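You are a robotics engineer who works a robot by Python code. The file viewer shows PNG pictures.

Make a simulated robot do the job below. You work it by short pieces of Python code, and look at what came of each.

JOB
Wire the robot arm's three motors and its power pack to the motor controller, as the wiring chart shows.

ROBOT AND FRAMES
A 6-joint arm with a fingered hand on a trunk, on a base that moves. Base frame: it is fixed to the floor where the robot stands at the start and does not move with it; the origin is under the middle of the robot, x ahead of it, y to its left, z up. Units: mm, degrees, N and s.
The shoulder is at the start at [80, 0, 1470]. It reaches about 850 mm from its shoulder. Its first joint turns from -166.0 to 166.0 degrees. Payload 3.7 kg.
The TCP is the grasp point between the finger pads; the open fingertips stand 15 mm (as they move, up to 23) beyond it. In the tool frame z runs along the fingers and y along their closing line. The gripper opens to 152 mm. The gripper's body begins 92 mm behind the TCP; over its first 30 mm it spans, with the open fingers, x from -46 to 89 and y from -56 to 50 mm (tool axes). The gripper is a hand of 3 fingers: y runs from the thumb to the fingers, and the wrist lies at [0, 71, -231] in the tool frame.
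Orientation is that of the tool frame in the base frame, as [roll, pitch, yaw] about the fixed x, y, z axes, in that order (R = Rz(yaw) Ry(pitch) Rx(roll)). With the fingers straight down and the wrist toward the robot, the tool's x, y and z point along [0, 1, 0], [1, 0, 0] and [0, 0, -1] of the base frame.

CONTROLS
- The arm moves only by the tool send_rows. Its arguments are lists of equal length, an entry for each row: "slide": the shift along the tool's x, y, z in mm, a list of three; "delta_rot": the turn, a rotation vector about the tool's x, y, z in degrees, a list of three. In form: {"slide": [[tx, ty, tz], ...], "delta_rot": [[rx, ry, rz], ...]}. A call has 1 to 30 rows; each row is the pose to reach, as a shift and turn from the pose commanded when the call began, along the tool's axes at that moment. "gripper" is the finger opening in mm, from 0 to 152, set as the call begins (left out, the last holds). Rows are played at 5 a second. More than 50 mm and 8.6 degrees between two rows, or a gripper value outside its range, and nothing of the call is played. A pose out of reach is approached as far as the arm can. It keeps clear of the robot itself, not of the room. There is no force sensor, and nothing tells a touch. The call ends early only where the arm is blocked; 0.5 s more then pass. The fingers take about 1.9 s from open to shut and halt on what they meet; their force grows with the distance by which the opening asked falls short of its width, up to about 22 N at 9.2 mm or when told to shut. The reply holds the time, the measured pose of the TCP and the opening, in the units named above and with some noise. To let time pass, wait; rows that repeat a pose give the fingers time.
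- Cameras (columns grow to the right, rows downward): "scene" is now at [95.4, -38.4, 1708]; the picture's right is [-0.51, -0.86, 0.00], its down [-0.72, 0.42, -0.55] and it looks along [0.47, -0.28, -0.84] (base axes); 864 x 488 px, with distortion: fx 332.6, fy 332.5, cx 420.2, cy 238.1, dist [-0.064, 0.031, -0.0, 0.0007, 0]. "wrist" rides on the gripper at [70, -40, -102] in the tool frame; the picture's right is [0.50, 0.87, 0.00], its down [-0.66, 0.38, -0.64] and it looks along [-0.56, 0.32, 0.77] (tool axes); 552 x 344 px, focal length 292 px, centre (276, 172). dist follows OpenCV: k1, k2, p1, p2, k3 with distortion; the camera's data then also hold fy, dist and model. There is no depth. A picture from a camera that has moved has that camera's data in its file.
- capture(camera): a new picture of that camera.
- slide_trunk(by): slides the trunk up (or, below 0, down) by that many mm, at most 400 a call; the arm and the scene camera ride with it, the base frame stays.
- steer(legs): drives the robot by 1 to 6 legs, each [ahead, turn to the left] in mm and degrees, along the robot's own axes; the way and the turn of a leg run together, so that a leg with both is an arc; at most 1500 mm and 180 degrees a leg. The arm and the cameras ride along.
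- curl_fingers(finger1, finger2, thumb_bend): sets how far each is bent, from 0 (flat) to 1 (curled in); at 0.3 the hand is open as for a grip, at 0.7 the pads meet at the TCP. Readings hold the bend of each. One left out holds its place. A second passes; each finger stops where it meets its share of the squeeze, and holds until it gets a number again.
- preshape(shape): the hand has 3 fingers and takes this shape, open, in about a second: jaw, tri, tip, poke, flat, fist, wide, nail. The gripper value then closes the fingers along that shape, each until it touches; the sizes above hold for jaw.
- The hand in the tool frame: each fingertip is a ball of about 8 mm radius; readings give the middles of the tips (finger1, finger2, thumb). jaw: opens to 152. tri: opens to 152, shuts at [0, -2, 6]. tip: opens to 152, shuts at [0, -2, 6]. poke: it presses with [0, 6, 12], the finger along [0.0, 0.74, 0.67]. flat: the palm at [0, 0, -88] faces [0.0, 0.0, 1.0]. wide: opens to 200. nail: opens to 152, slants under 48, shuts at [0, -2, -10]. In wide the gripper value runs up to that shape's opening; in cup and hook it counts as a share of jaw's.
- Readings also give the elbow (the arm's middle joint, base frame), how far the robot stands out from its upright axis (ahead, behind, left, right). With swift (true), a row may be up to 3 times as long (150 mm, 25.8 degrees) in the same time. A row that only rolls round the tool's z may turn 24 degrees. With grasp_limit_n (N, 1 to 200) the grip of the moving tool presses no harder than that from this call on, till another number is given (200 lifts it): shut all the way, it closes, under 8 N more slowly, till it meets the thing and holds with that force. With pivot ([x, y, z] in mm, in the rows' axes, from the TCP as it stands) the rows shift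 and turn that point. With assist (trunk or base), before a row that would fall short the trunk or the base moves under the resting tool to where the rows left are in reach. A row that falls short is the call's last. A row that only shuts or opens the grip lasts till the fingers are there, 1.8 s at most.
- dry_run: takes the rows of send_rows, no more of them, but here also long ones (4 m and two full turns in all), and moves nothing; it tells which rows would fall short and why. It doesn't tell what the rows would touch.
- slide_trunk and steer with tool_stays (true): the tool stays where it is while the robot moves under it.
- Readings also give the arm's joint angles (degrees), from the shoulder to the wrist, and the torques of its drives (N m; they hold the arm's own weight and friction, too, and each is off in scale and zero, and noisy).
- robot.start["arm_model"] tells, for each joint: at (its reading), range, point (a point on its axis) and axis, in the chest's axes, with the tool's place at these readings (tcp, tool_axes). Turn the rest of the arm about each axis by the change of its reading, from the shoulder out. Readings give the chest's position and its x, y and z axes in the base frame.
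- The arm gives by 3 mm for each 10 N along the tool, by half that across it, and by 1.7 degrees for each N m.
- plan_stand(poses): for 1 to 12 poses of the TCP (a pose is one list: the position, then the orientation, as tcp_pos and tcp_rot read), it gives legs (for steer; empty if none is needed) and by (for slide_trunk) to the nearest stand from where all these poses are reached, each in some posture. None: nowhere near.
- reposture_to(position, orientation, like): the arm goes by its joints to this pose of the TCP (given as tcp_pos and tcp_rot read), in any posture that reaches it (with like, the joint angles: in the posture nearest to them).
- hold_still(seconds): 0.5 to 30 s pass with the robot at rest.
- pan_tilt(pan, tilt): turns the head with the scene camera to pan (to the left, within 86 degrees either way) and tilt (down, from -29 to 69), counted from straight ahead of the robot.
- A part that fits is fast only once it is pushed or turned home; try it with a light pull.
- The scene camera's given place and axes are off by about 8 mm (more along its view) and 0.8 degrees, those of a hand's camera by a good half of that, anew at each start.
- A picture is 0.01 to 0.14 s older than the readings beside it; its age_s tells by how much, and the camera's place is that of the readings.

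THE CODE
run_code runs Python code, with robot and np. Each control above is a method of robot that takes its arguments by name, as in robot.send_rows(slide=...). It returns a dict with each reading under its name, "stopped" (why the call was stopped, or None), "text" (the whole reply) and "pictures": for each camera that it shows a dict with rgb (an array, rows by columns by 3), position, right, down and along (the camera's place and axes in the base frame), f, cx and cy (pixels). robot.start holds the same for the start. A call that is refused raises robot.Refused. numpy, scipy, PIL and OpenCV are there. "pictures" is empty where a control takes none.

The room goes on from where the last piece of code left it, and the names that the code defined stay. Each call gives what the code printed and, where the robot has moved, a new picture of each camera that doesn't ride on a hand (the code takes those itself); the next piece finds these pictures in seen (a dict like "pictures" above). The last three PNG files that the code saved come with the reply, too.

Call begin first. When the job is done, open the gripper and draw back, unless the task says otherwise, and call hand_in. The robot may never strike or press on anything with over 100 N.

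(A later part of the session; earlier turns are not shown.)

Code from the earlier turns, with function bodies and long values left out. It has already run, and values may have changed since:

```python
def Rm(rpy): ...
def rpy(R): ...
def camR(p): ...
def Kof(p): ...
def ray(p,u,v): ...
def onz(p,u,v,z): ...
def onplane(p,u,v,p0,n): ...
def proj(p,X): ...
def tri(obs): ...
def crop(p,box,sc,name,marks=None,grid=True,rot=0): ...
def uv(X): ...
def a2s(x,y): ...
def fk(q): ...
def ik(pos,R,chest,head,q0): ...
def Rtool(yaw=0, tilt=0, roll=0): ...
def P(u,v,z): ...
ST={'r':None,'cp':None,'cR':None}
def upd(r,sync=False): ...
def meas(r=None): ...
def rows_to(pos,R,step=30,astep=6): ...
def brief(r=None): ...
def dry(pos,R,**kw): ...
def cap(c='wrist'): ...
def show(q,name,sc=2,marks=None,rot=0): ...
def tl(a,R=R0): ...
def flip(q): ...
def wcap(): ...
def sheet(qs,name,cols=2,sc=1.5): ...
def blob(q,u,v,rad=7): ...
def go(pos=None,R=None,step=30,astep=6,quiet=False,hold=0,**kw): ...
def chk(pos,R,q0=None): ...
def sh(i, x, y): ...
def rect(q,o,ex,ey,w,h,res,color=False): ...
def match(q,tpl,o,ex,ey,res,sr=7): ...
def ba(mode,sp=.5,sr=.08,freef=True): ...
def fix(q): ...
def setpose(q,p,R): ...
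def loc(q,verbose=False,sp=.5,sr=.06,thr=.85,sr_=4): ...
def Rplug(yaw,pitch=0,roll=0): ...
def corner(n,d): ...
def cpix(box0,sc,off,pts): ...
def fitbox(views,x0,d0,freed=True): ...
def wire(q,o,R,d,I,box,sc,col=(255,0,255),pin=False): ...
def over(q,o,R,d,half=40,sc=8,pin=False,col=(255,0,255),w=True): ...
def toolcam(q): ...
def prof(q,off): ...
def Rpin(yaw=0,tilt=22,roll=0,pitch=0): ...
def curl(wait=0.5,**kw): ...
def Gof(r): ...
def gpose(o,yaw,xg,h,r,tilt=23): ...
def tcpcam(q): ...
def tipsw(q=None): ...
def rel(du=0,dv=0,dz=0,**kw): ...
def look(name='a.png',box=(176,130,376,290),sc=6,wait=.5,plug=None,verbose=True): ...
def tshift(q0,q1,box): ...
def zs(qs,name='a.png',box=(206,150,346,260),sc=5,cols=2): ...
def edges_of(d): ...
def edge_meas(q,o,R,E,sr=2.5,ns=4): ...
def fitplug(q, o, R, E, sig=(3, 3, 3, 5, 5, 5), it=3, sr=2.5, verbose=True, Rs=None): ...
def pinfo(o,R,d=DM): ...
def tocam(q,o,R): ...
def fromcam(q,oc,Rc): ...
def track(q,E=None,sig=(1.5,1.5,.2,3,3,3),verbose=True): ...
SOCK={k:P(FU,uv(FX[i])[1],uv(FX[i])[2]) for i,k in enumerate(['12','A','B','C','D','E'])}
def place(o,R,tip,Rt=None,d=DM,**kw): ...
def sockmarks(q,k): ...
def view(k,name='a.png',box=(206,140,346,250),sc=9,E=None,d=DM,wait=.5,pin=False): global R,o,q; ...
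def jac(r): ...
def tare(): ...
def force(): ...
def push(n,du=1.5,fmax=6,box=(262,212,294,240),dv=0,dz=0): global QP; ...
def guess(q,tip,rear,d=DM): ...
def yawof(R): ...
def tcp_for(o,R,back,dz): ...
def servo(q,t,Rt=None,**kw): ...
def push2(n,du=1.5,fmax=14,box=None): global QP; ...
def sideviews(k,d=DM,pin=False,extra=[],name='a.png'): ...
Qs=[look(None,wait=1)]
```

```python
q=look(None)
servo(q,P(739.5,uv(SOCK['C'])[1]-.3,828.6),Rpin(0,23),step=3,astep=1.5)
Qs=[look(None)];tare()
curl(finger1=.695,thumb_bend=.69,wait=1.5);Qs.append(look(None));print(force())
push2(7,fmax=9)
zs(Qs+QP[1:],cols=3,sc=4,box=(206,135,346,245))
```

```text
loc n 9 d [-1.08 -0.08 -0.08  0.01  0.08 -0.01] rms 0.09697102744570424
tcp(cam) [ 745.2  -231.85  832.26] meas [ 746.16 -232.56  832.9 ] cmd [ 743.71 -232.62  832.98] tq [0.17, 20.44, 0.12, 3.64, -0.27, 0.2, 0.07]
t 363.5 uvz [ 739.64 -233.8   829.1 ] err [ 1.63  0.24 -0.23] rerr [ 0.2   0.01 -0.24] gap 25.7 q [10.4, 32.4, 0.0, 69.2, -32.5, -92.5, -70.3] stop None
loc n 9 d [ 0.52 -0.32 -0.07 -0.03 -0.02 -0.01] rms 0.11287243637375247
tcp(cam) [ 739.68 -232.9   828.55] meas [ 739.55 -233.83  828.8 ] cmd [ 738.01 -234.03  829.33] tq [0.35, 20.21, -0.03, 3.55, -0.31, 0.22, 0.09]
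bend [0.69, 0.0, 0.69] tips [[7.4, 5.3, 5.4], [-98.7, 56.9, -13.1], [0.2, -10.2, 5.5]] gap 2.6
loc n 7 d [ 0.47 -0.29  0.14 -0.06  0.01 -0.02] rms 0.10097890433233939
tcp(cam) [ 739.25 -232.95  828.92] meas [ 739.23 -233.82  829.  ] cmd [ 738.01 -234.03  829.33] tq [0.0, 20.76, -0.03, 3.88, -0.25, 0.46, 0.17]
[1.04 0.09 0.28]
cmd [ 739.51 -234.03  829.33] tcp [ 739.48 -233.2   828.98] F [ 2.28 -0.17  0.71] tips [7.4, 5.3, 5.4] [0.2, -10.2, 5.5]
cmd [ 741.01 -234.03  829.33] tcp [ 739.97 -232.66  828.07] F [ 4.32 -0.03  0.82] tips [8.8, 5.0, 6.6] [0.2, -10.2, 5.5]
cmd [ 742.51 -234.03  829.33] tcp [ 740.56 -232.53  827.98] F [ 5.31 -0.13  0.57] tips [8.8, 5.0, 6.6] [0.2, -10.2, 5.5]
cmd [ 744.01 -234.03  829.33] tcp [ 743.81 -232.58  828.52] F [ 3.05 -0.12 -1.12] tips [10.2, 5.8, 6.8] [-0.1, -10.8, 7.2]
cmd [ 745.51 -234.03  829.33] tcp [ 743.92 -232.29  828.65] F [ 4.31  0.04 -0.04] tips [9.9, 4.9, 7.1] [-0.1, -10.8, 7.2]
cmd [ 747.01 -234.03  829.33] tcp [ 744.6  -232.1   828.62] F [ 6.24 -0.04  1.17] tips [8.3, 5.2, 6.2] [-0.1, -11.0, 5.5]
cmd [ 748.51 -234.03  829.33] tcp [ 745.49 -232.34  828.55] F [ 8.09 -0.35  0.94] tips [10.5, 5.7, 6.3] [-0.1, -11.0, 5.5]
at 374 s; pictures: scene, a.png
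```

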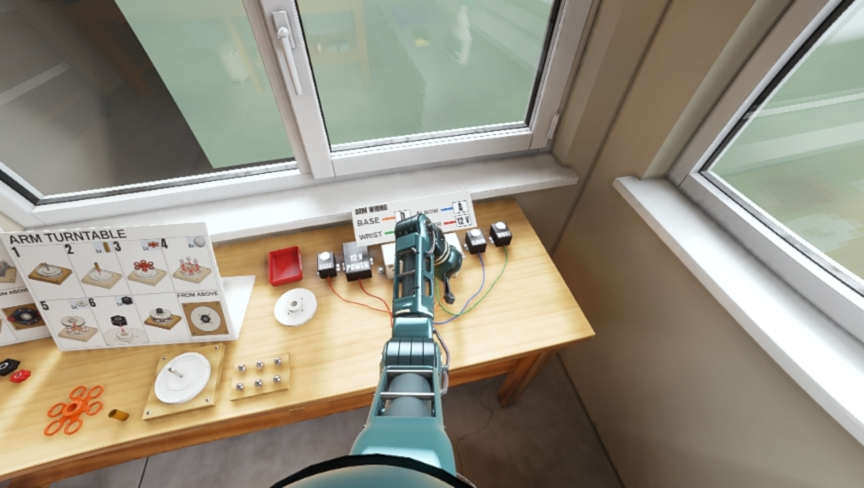

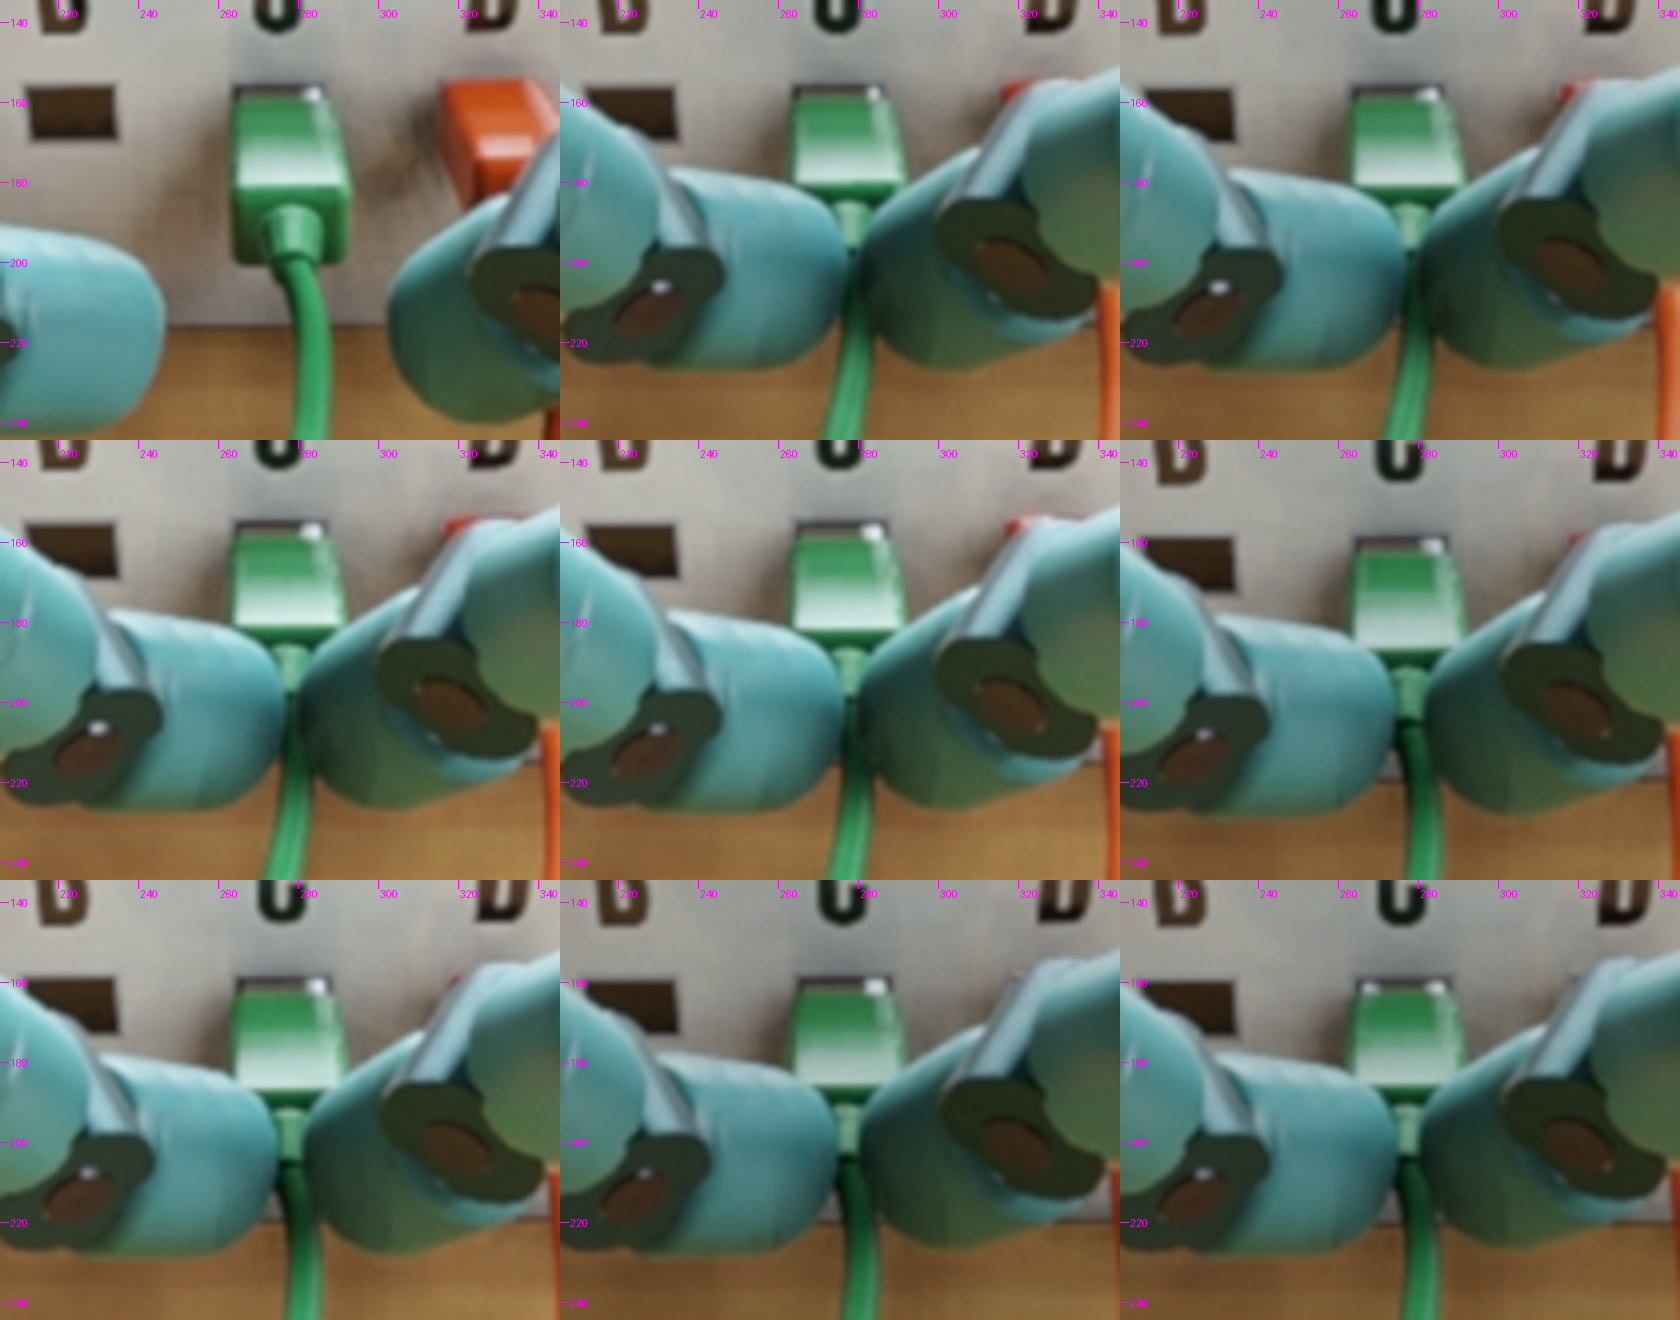

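```python
push2(9,fmax=15.5)
zs(QP[1:],cols=3,sc=4,box=(206,135,346,245))
```

```text
cmd [ 750.01 -234.03  829.33] tcp [ 745.82 -232.67  829.39] F [10.33 -0.34 -0.53] tips [9.9, 5.9, 7.7] [-0.1, -10.2, 7.6]
cmd [ 751.51 -234.03  829.33] tcp [ 746.43 -232.97  828.51] F [12.52 -1.05 -0.31] tips [9.7, 5.7, 6.9] [0.4, -11.3, 7.1]
cmd [ 753.01 -234.03  829.33] tcp [ 746.68 -232.83  828.61] F [13.24 -0.87  0.35] tips [9.7, 5.7, 6.9] [0.4, -11.3, 7.1]
cmd [ 754.51 -234.03  829.33] tcp [ 747.54 -232.87  828.63] F [13.78 -0.74  0.51] tips [9.7, 5.7, 6.9] [-0.7, -10.8, 6.6]
cmd [ 756.01 -234.03  829.33] tcp [ 751.02 -232.6   828.78] F [12.07 -1.17 -0.78] tips [9.7, 5.7, 6.9] [0.2, -10.9, 5.8]
cmd [ 757.51 -234.03  829.33] tcp [ 751.55 -233.26  829.1 ] F [12.88 -0.76 -0.05] tips [11.3, 7.1, 6.3] [-0.2, -11.1, 7.3]
cmd [ 759.01 -234.03  829.33] tcp [ 751.72 -232.61  828.42] F [15.91 -1.36 -1.07] tips [10.5, 5.7, 7.0] [0.0, -11.3, 7.4]
at 381 s; pictures: scene, a.png
```

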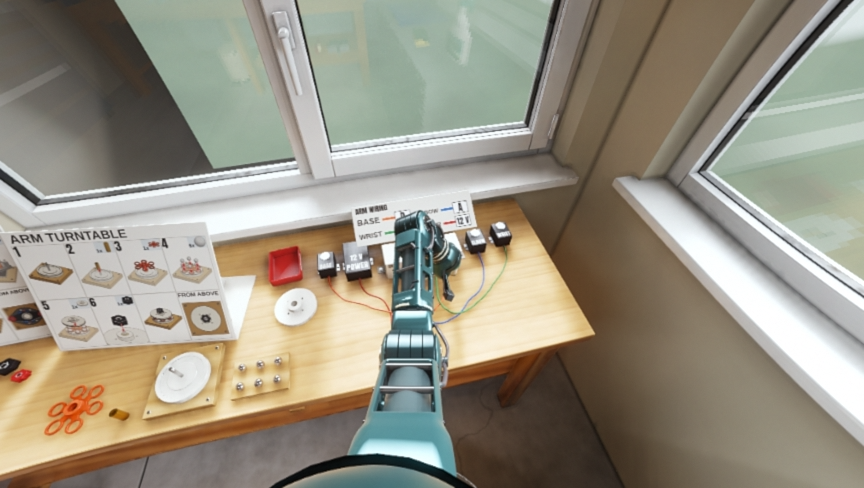

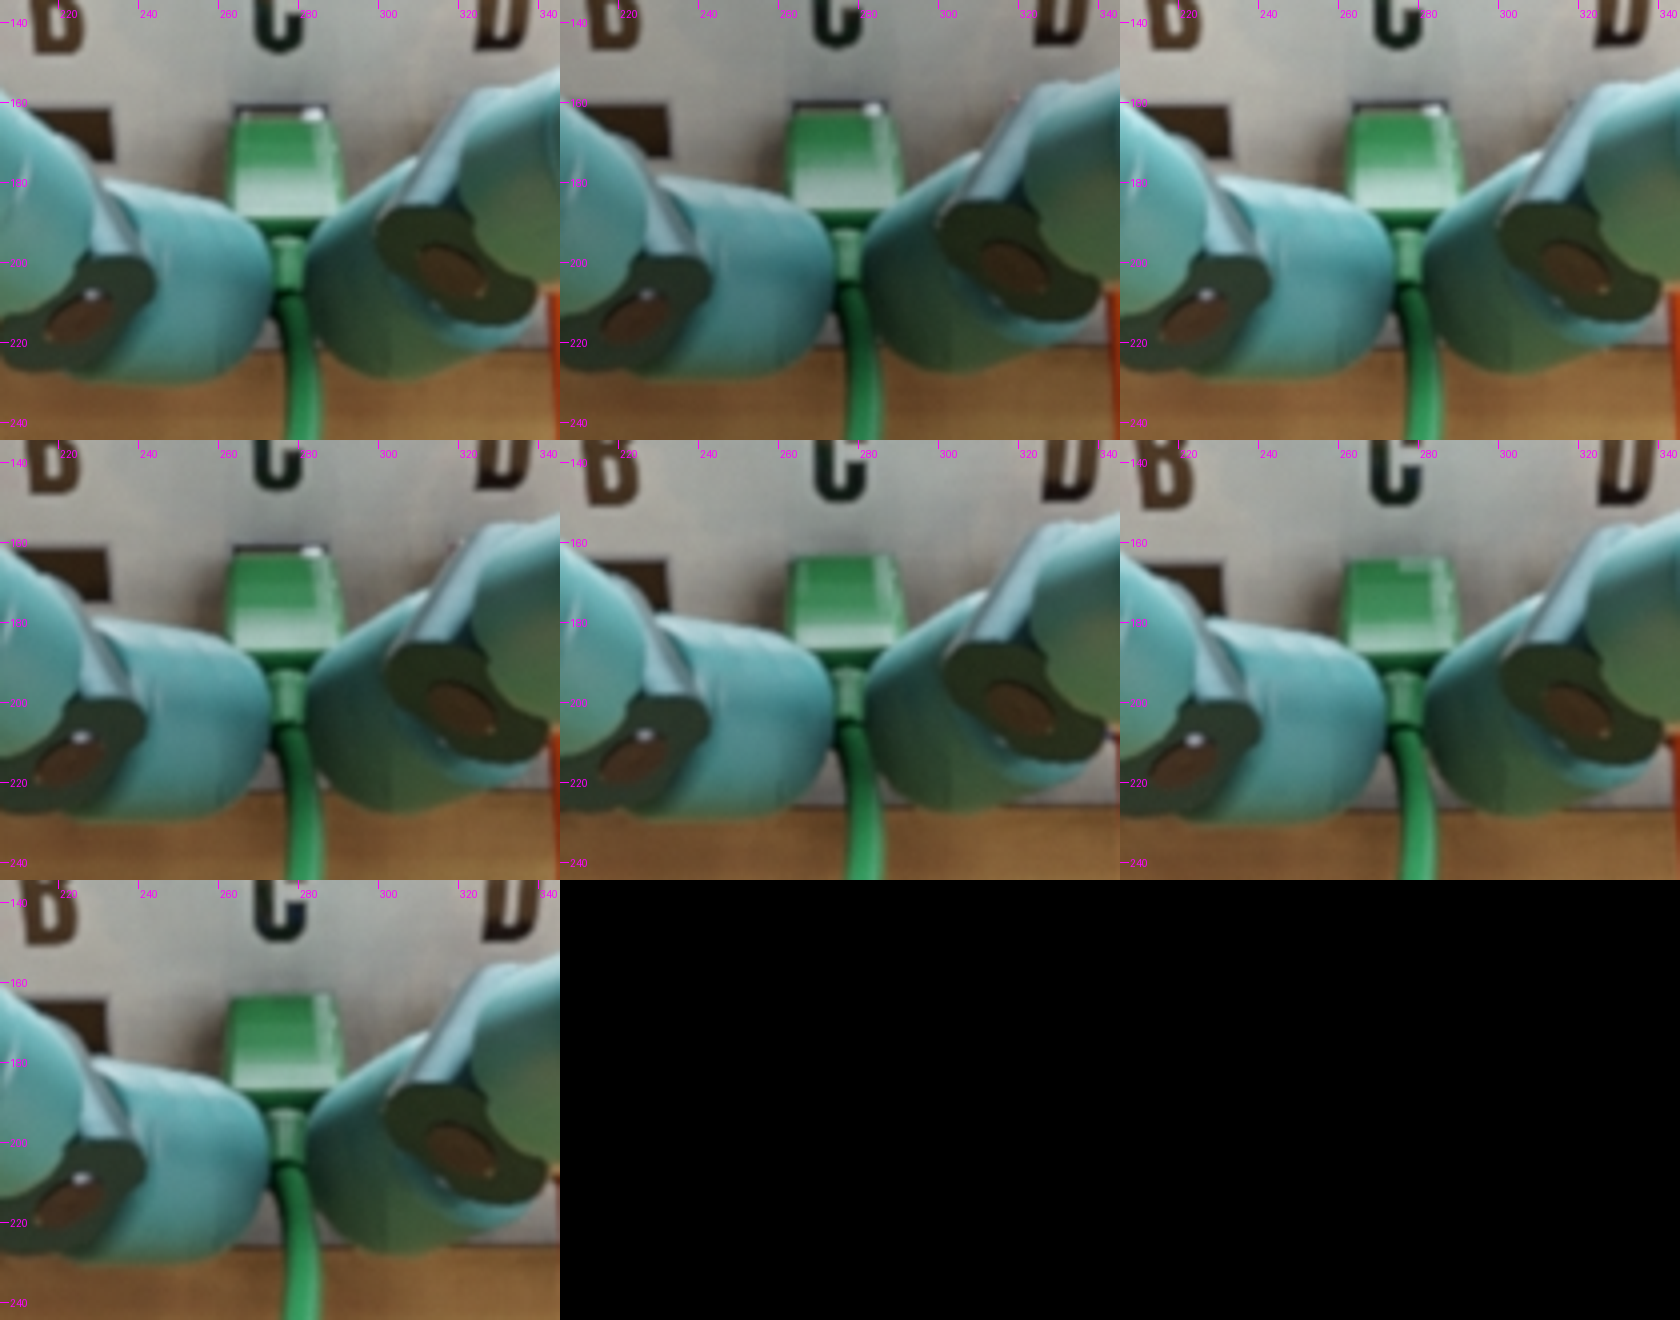

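```python
push2(2,fmax=19)
rel(-11,step=3,quiet=True);look(None);print(force())
curl(finger1=.635,thumb_bend=.635,wait=1)
Qs=[look(None)]
rel(-8,0,0,step=4,quiet=True);Qs.append(look(None))
rel(0,0,28,step=7,quiet=True);Qs.append(look(None))
rel(0,-29.5,0,step=8,quiet=True);Qs.append(look(None))
zs(Qs,cols=2,sc=3.5,box=(176,130,376,300))
```

```text
cmd [ 760.51 -234.03  829.33] tcp [ 752.3  -232.73  828.19] F [17.18 -0.78 -1.39] tips [10.9, 5.9, 6.5] [-0.2, -11.8, 6.6]
cmd [ 762.01 -234.03  829.33] tcp [ 751.91 -232.76  827.99] F [19.37 -1.05 -0.82] tips [9.7, 6.2, 7.4] [0.6, -10.8, 8.0]
loc n 8 d [-0.26  0.67 -0.   -0.04  0.05 -0.  ] rms 0.09110455741936672
tcp(cam) [ 750.04 -232.29  828.34] meas [ 750.84 -233.86  828.6 ] cmd [ 751.01 -234.03  829.33] tq [-0.59, 23.98, -0.02, 4.55, -0.04, 1.37, 0.54]
[ 5.33 -0.12  0.43]
bend [0.62, 0.0, 0.63] tips [[19.2, 11.1, 7.4], [-98.7, 56.9, -13.1], [0.6, -22.1, 6.1]] gap 23.3
loc n 8 d [ 0.09 -0.33  0.51  0.05  0.04 -0.04] rms 0.13462925812700527
tcp(cam) [ 752.55 -232.13  828.19] meas [ 751.97 -233.11  828.4 ] cmd [ 751.01 -234.03  829.33] tq [0.37, 20.85, 0.01, 3.81, -0.33, 0.21, 0.08]
loc n 9 d [-0.41  0.24 -0.25  0.08  0.07 -0.04] rms 0.13295174164105147
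tcp(cam) [ 744.04 -232.46  827.44] meas [ 745.35 -234.37  828.4 ] cmd [ 743.01 -234.03  829.33] tq [0.19, 20.74, -0.06, 3.69, -0.31, 0.22, 0.09]
loc n 6 d [-0.36 -0.32  0.79 -0.02 -0.03 -0.02] rms 0.11203099158600063
tcp(cam) [ 744.59 -232.61  856.41] meas [ 745.38 -233.42  856.  ] cmd [ 743.01 -234.03  857.33] tq [0.29, 20.28, -0.13, 3.7, -0.29, 0.27, 0.1]
loc n 10 d [0.63 0.42 0.16 0.01 0.04 0.01] rms 0.08433347465268254
tcp(cam) [ 744.13 -262.49  856.61] meas [ 744.31 -264.14  857.  ] cmd [ 743.01 -263.53  857.33] tq [0.27, 20.38, -0.11, 3.7, -0.31, 0.26, 0.07]
at 392 s; pictures: scene, a.png
```

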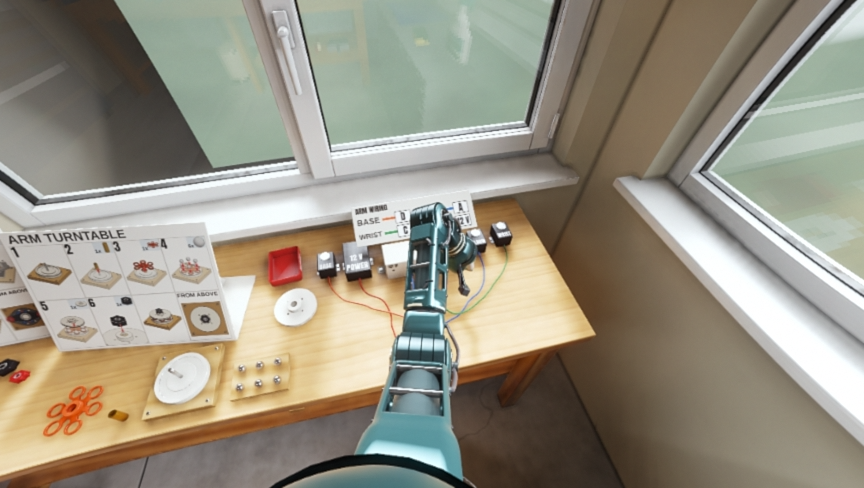

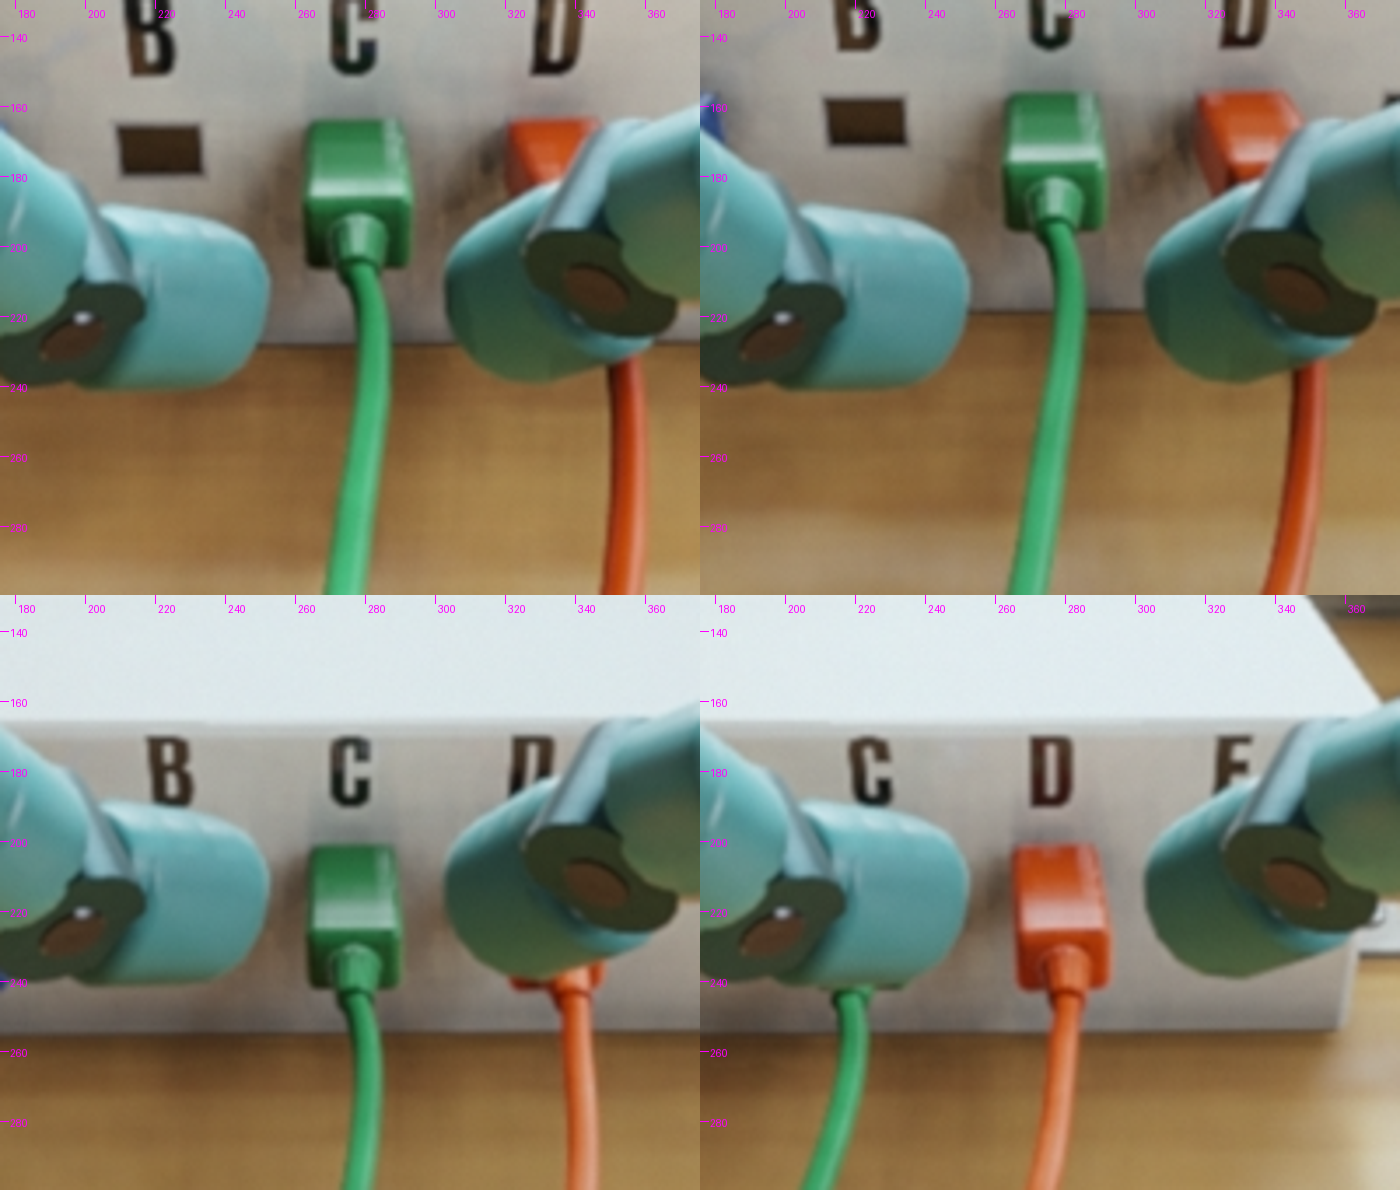

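```python
def firm(k,dv=0,u=746.5,z=828.6,fmax=16,n=13):
    global Qs
    q=look(None);servo(q,P(u,uv(SOCK[k])[1]+.3+dv,z),Rpin(0,23),step=5,astep=1.5)
    Qs=[look(None)];tare()
    curl(finger1=.695,thumb_bend=.69,wait=1.5);Qs.append(look(None));print(force())
    push2(n,fmax=fmax)
    Qs+=QP[-2:]
firm('D',-.5)
zs(Qs,cols=2,sc=4,box=(206,135,346,245))
```

```text
loc n 10 d [0.63 0.46 0.17 0.01 0.05 0.  ] rms 0.09191234607033655
tcp(cam) [ 744.07 -262.37  856.53] meas [ 744.28 -264.05  856.9 ] cmd [ 743.01 -263.53  857.33] tq [0.3, 20.78, -0.06, 3.7, -0.32, 0.26, 0.07]
t 393.8 uvz [ 746.82 -265.16  828.7 ] err [ 1.38 -0.9  -0.7 ] rerr [ 0.14 -0.15  0.03] gap 23.0 q [13.6, 34.8, 0.0, 64.9, -32.2, -88.5, -72.1] stop None
loc n 10 d [-0.92  1.49  0.9   0.   -0.01 -0.  ] rms 0.077298076862807
tcp(cam) [ 745.32 -262.99  829.24] meas [ 746.72 -265.19  828.6 ] cmd [ 745.44 -264.26  829.4 ] tq [0.25, 19.79, 0.01, 3.48, -0.29, 0.17, 0.03]
bend [0.69, 0.0, 0.69] tips [[8.9, 5.4, 5.5], [-98.7, 56.9, -13.1], [0.3, -10.5, 5.5]] gap 2.7
loc n 7 d [-0.88  1.1   0.44 -0.01 -0.01  0.01] rms 0.11819168348398941
tcp(cam) [ 745.13 -262.94  828.99] meas [ 746.17 -264.42  829.3 ] cmd [ 745.44 -264.26  829.4 ] tq [0.19, 22.1, -0.22, 4.07, -0.28, 0.59, 0.24]
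[ 1.48 -0.18  1.92]
cmd [ 746.94 -264.26  829.4 ] tcp [ 745.63 -263.46  828.99] F [ 3.38 -0.31  2.35] tips [7.9, 5.3, 5.5] [0.3, -10.5, 5.5]
cmd [ 748.44 -264.26  829.4 ] tcp [ 746.33 -263.24  828.13] F [ 5.45 -0.73  1.11] tips [7.9, 5.3, 5.5] [0.3, -10.5, 5.5]
cmd [ 749.94 -264.26  829.4 ] tcp [ 749.5  -264.08  828.56] F [3.66 0.37 1.61] tips [10.7, 6.1, 7.4] [-0.2, -10.3, 5.5]
cmd [ 751.44 -264.26  829.4 ] tcp [ 750.05 -263.31  828.68] F [ 5.05 -1.09  1.45] tips [9.2, 5.2, 6.5] [0.2, -10.3, 7.2]
cmd [ 752.94 -264.26  829.4 ] tcp [ 750.5  -263.57  829.01] F [ 6.52 -0.06  2.35] tips [10.4, 6.4, 6.6] [0.2, -10.3, 7.2]
cmd [ 754.44 -264.26  829.4 ] tcp [ 750.68 -264.29  828.51] F [ 9.19 -0.67  2.61] tips [10.3, 6.2, 6.0] [-0.3, -10.2, 6.4]
cmd [ 755.94 -264.26  829.4 ] tcp [ 751.31 -263.15  828.65] F [10.51 -1.72  1.75] tips [9.3, 6.0, 7.0] [0.3, -11.0, 6.3]
cmd [ 757.44 -264.26  829.4 ] tcp [ 752.19 -264.01  828.25] F [11.41 -0.9   2.38] tips [10.8, 6.0, 6.5] [-0.2, -10.7, 5.9]
cmd [ 758.94 -264.26  829.4 ] tcp [ 752.29 -264.37  829.01] F [13.76 -1.41  0.1 ] tips [13.2, 7.9, 8.5] [-0.2, -11.1, 8.3]
cmd [ 760.44 -264.26  829.4 ] tcp [ 752.94 -263.71  827.51] F [14.74 -0.88  2.45] tips [10.1, 7.1, 7.2] [-0.7, -10.2, 5.9]
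cmd [ 761.94 -264.26  829.4 ] tcp [ 755.01 -263.72  828.39] F [14.04 -0.83  1.03] tips [13.7, 7.7, 9.0] [-0.2, -11.7, 7.7]
cmd [ 763.44 -264.26  829.4 ] tcp [ 755.21 -263.75  828.45] F [15.05 -0.83  1.46] tips [13.7, 7.7, 9.0] [-0.2, -11.7, 7.7]
cmd [ 764.94 -264.26  829.4 ] tcp [ 758.35 -263.49  827.91] F [15.34 -0.69 -0.44] tips [13.7, 7.7, 9.0] [-0.5, -14.6, 6.2]
at 411 s; pictures: scene, a.png
```

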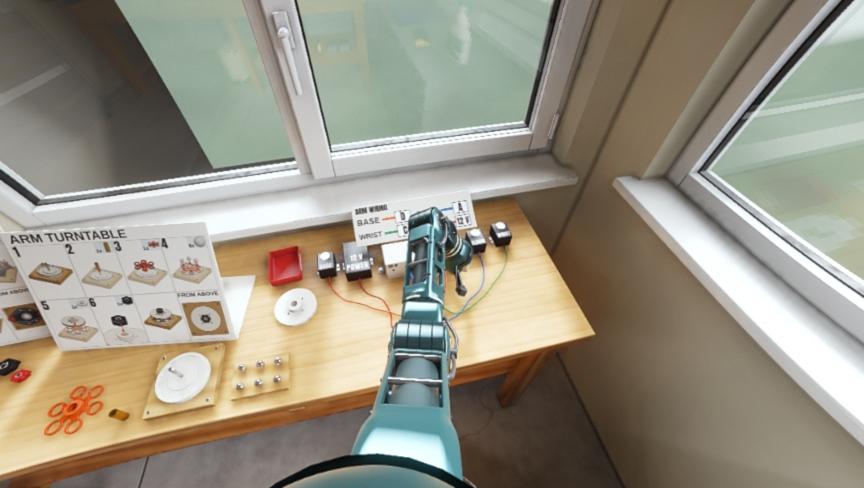

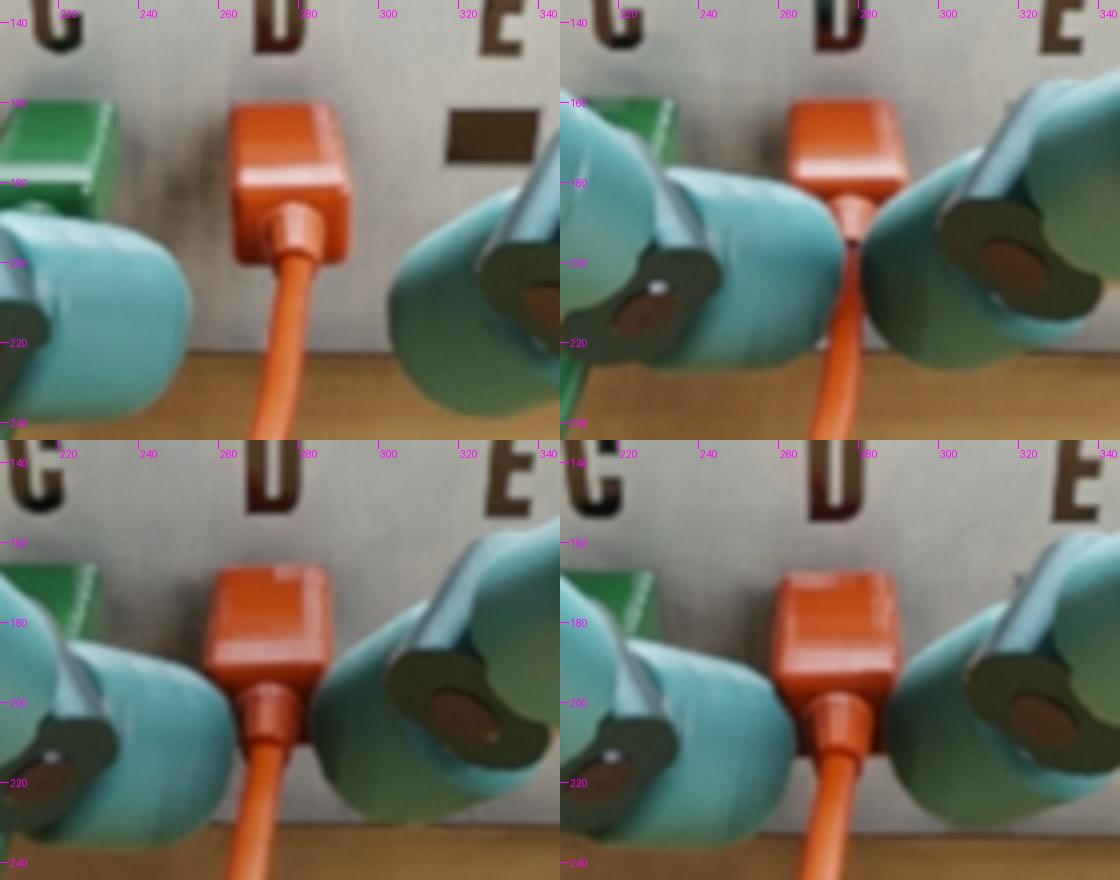

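```python
def unload():
    for i in range(10):
        F=force()
        if F[0]<4.5: break
        rel(-max(1.2,min(4,(F[0]-3.5)*.6)),quiet=True);look(None,verbose=False);print(force(),uv(ST['cp']))
    curl(finger1=.635,thumb_bend=.635,wait=1)
    rel(-8,0,0,step=4,quiet=True);q1=look(None)
    rel(0,0,30,step=7,quiet=True);return [q1,look(None)]
Q1=unload()
go(P(744,-174,858),step=12)
firm('A',.5,fmax=13.5,n=11)
zs(Q1+Qs,cols=3,sc=4,box=(206,135,346,255))
```

```text
[6.65 1.17 1.09] [ 760.94 -264.26  829.4 ]
[5.48 0.98 1.13] [ 759.05 -264.26  829.4 ]
[3.95 1.02 0.6 ] [ 757.85 -264.26  829.4 ]
bend [0.63, 0.0, 0.63] tips [[20.1, 11.3, 4.2], [-98.7, 56.9, -13.1], [0.4, -24.3, 7.3]] gap 25.6
loc n 9 d [-0.46  0.03  0.29  0.03  0.07 -0.05] rms 0.10751124782898804
tcp(cam) [ 750.33 -262.9   828.59] meas [ 750.72 -263.57  828.9 ] cmd [ 749.85 -264.26  829.4 ] tq [0.21, 21.37, -0.12, 3.68, -0.29, 0.18, 0.02]
loc n 8 d [ 0.09  0.54  0.76  0.04  0.02 -0.01] rms 0.03161322753829286
tcp(cam) [ 750.46 -262.99  857.78] meas [ 750.15 -264.78  857.3 ] cmd [ 749.85 -264.26  859.4 ] tq [0.26, 21.08, -0.07, 3.66, -0.29, 0.27, 0.06]
t 421.1 uvz [ 745.68 -173.17  856.6 ] err [ 1.68  0.83 -1.4 ] rerr [-0.07 -0.21 -0.1 ] gap 22.3 q [2.8, 31.7, 0.0, 76.2, -34.6, -101.2, -67.8] stop None
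loc n 6 d [-0.85 -0.39 -0.07  0.02  0.02 -0.03] rms 0.03344838227969231
tcp(cam) [ 745.32 -172.91  856.28] meas [ 745.79 -173.55  857.  ] cmd [ 744. -174.  858.] tq [0.32, 20.17, -0.09, 3.44, -0.3, 0.23, 0.05]
t 423.3 uvz [ 746.79 -172.    829.3 ] err [ 1.61  1.33 -1.02] rerr [-0.24 -0.22  0.07] gap 22.3 q [2.7, 31.2, 0.0, 71.2, -34.1, -96.6, -64.6] stop None
loc n 9 d [-0.54 -0.41  0.35 -0.01 -0.02 -0.02] rms 0.12602603507917484
tcp(cam) [ 746.37 -171.45  828.72] meas [ 746.81 -172.09  829.1 ] cmd [ 745.18 -173.33  830.32] tq [0.22, 20.09, -0.06, 3.59, -0.33, 0.18, 0.06]
bend [0.68, 0.0, 0.7] tips [[9.5, 5.4, 5.4], [-98.7, 56.9, -13.1], [0.1, -8.4, 6.2]] gap 3.3
loc n 5 d [-0.43  0.    0.65  0.03 -0.01 -0.03] rms 0.08168609385388012
tcp(cam) [ 745.89 -171.65  828.85] meas [ 746.4  -173.16  828.7 ] cmd [ 745.18 -173.33  830.32] tq [-0.2, 21.32, -0.21, 4.2, -0.18, 0.68, 0.23]
[2.22 0.39 0.42]
cmd [ 746.68 -173.33  830.32] tcp [ 746.41 -171.53  828.67] F [ 4.26  0.32 -0.23] tips [9.5, 5.4, 5.4] [0.1, -8.4, 6.2]
cmd [ 748.18 -173.33  830.32] tcp [ 747.27 -171.61  828.61] F [ 5.45  0.43 -0.06] tips [9.5, 5.4, 5.4] [0.1, -8.4, 6.2]
cmd [ 749.68 -173.33  830.32] tcp [ 748.77 -171.84  828.73] F [6.11 0.23 0.46] tips [11.2, 5.6, 7.3] [0.1, -8.4, 6.2]
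cmd [ 751.18 -173.33  830.32] tcp [ 750.4  -171.03  828.86] F [ 6.   -0.92 -0.02] tips [8.7, 4.7, 7.0] [0.9, -11.7, 5.6]
cmd [ 752.68 -173.33  830.32] tcp [ 750.84 -171.36  829.37] F [ 6.15  0.07 -0.05] tips [9.6, 6.0, 7.4] [-0.1, -12.0, 6.0]
cmd [ 754.18 -173.33  830.32] tcp [ 751.74 -172.68  828.4 ] F [ 8.55 -0.12 -0.14] tips [11.3, 6.3, 6.0] [-0.1, -10.9, 6.0]
cmd [ 755.68 -173.33  830.32] tcp [ 751.14 -172.32  828.51] F [11.91  0.34  0.8 ] tips [9.9, 6.6, 6.5] [0.6, -11.5, 6.8]
cmd [ 757.18 -173.33  830.32] tcp [ 751.36 -172.44  828.38] F [14.05 -0.15 -0.41] tips [9.9, 6.6, 6.5] [0.6, -11.5, 6.8]
at 435 s; pictures: scene, a.png
```

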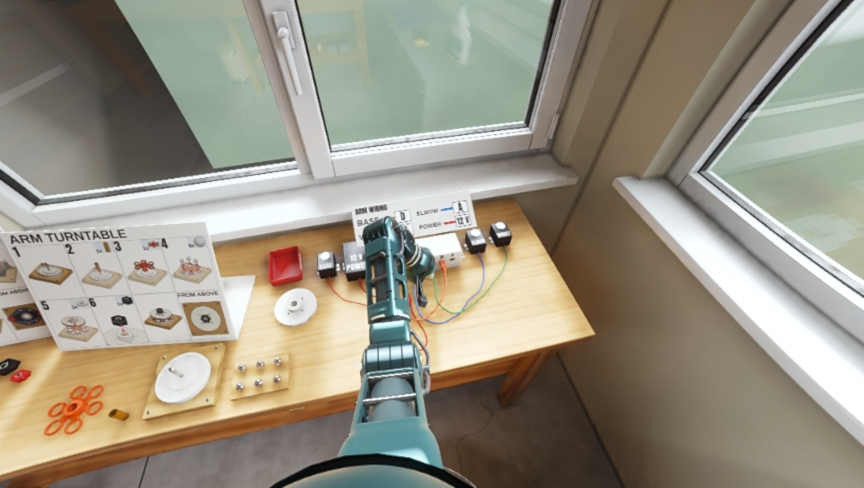

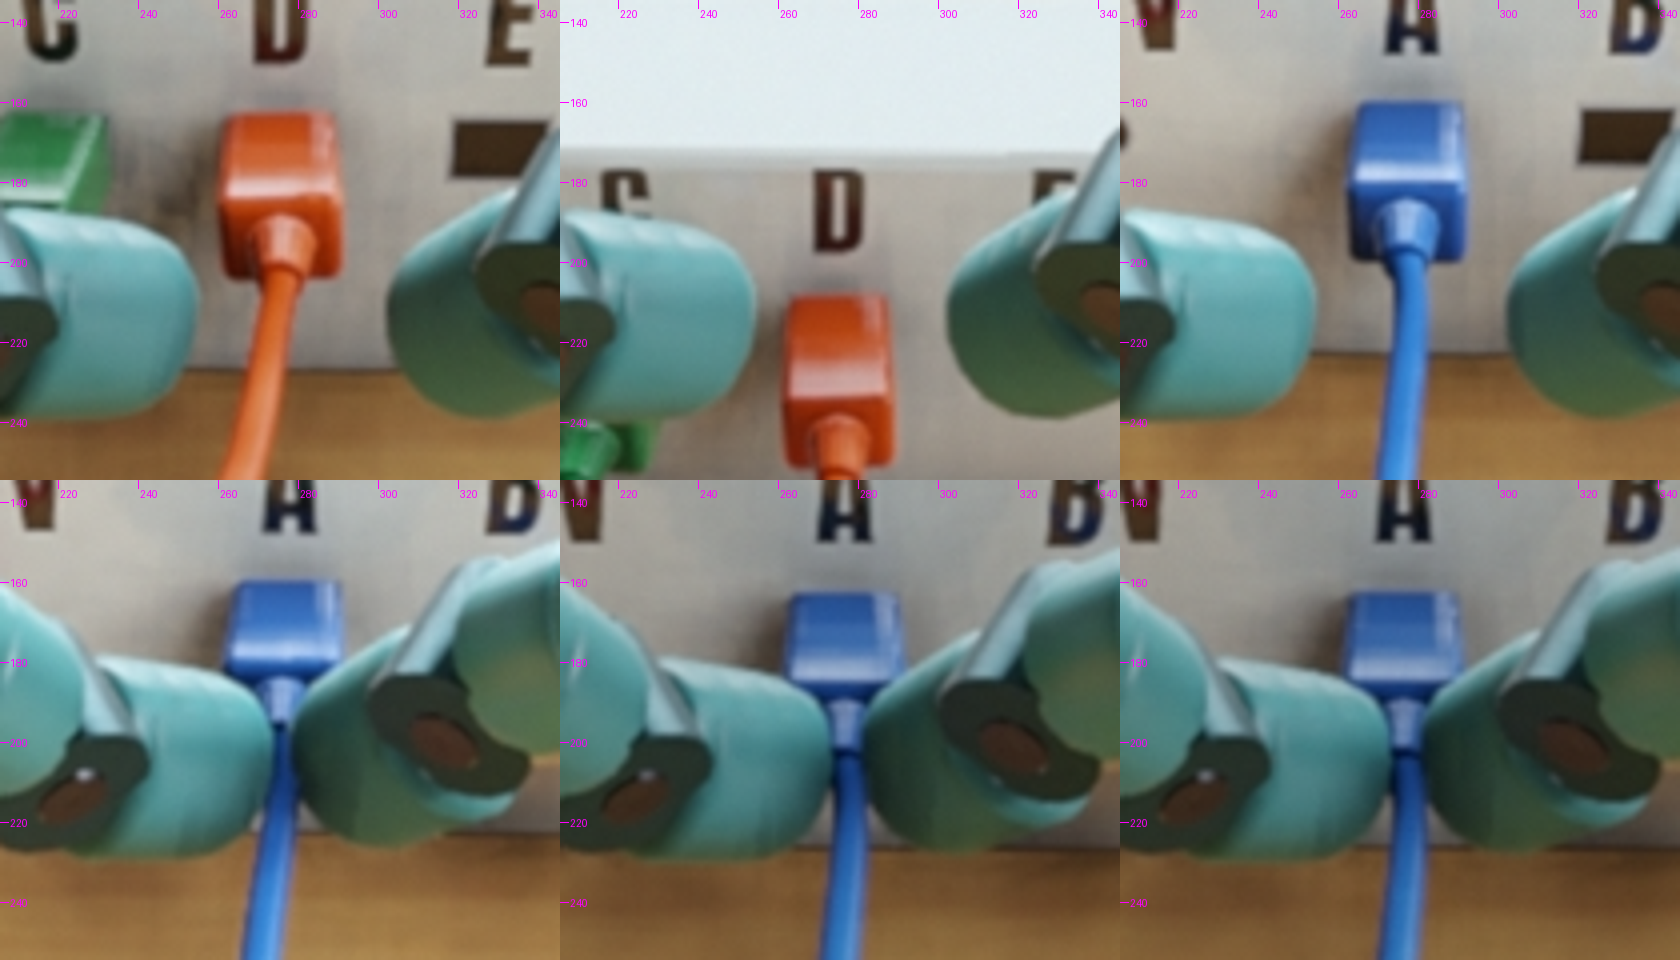

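```python
unload()
go(P(715,-160,875),step=12,quiet=True)
curl(finger1=.1,thumb_bend=.1,wait=1.5)
RV=[]
for pos,Rr in [(P(700,-160,885),Rtool(45,0)),(P(660,-170,890),Rtool(10,5)),(P(690,-150,860),Rpin(4,24))]:
    qq,e,m=chk(pos,Rr);print(qq,e,m)
    if m>1 and e<1:
        go(pos,Rr,hold=2);RV.append(look(None))
sheet(RV,'a.png')
```

```text
[7.96 1.03 1.52] [ 753.18 -173.33  830.32]
[3.98 0.56 0.75] [ 750.5  -173.33  830.32]
bend [0.63, 0.0, 0.63] tips [[18.3, 10.8, 6.2], [-98.7, 56.9, -13.1], [0.2, -21.9, 5.4]] gap 22.5
loc n 9 d [ 0.18  0.3   0.47 -0.04  0.05  0.05] rms 0.0739369514345055
tcp(cam) [ 743.75 -170.54  828.36] meas [ 743.78 -173.11  829.  ] cmd [ 742.5  -173.33  830.32] tq [0.43, 20.05, 0.12, 3.59, -0.31, 0.17, 0.07]
loc n 6 d [ 0.34 -0.3  -0.34 -0.01  0.06  0.  ] rms 0.04013154382968438
tcp(cam) [ 743.29 -171.33  858.31] meas [ 743.13 -172.68  859.  ] cmd [ 742.5  -173.33  860.32] tq [0.25, 19.21, -0.21, 3.63, -0.31, 0.23, 0.08]
bend [0.1, 0.0, 0.0] tips [[92.7, 54.1, -7.0], [-98.7, 56.9, -13.1], [-0.4, -107.0, -7.2]] gap 171.0
[   3.13   26.94    0.     92.31  -23.84  -86.43 -146.73] 2.286545562296368e-13 25.268786100388667
t 449.3 uvz [ 702.96 -160.05  883.  ] err [ 2.96 -0.05 -2.  ] rerr [-0.22 -0.23 -0.1 ] gap 170.9 q [2.9, 27.1, 0.0, 91.7, -24.1, -85.8, -146.2] stop None
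loc n 5 d [ 0.42 -0.14  0.43  0.   -0.04  0.01] rms 0.054344458437544284
tcp(cam) [ 701.98 -159.58  883.45] meas [ 702.84 -159.99  882.9 ] cmd [ 700. -160.  885.] tq [0.33, 18.01, -0.04, 3.87, -0.22, 0.5, 0.02]
[   2.6    23.7     0.     98.89  -37.95 -102.2  -118.95] 7.073657699283012e-11 12.79956070994102
t 451.5 uvz [ 659.51 -169.41  888.9 ] err [-0.49  0.59 -1.1 ] rerr [-0.33 -0.26 -0.43] gap 170.9 q [2.4, 23.6, 0.0, 98.6, -38.3, -101.9, -118.1] stop None
loc n 9 d [ 0.9  -0.49  0.23  0.01 -0.04 -0.05] rms 0.04395873014589658
tcp(cam) [ 660.51 -169.06  888.84] meas [ 659.61 -169.38  888.9 ] cmd [ 660. -170.  890.] tq [0.46, 17.33, -0.05, 3.37, -0.31, 0.38, -0.01]
[   1.14   20.84    0.     95.52  -34.88 -106.4   -73.87] 2.398399985115178e-13 8.60214589575844
t 453.9 uvz [ 691.32 -148.84  858.4 ] err [ 1.32  1.16 -1.6 ] rerr [-0.03 -0.36 -0.22] gap 170.9 q [1.0, 21.0, 0.0, 94.9, -34.7, -105.9, -73.3] stop None
loc n 15 d [ 0.31 -0.95  0.37  0.06  0.06 -0.03] rms 0.07605043214270435
tcp(cam) [ 691.5  -148.33  858.32] meas [ 691.51 -149.1   858.6 ] cmd [ 690. -150.  860.] tq [0.28, 16.71, -0.08, 3.44, -0.3, 0.26, 0.03]
at 454 s; pictures: scene, a.png
```

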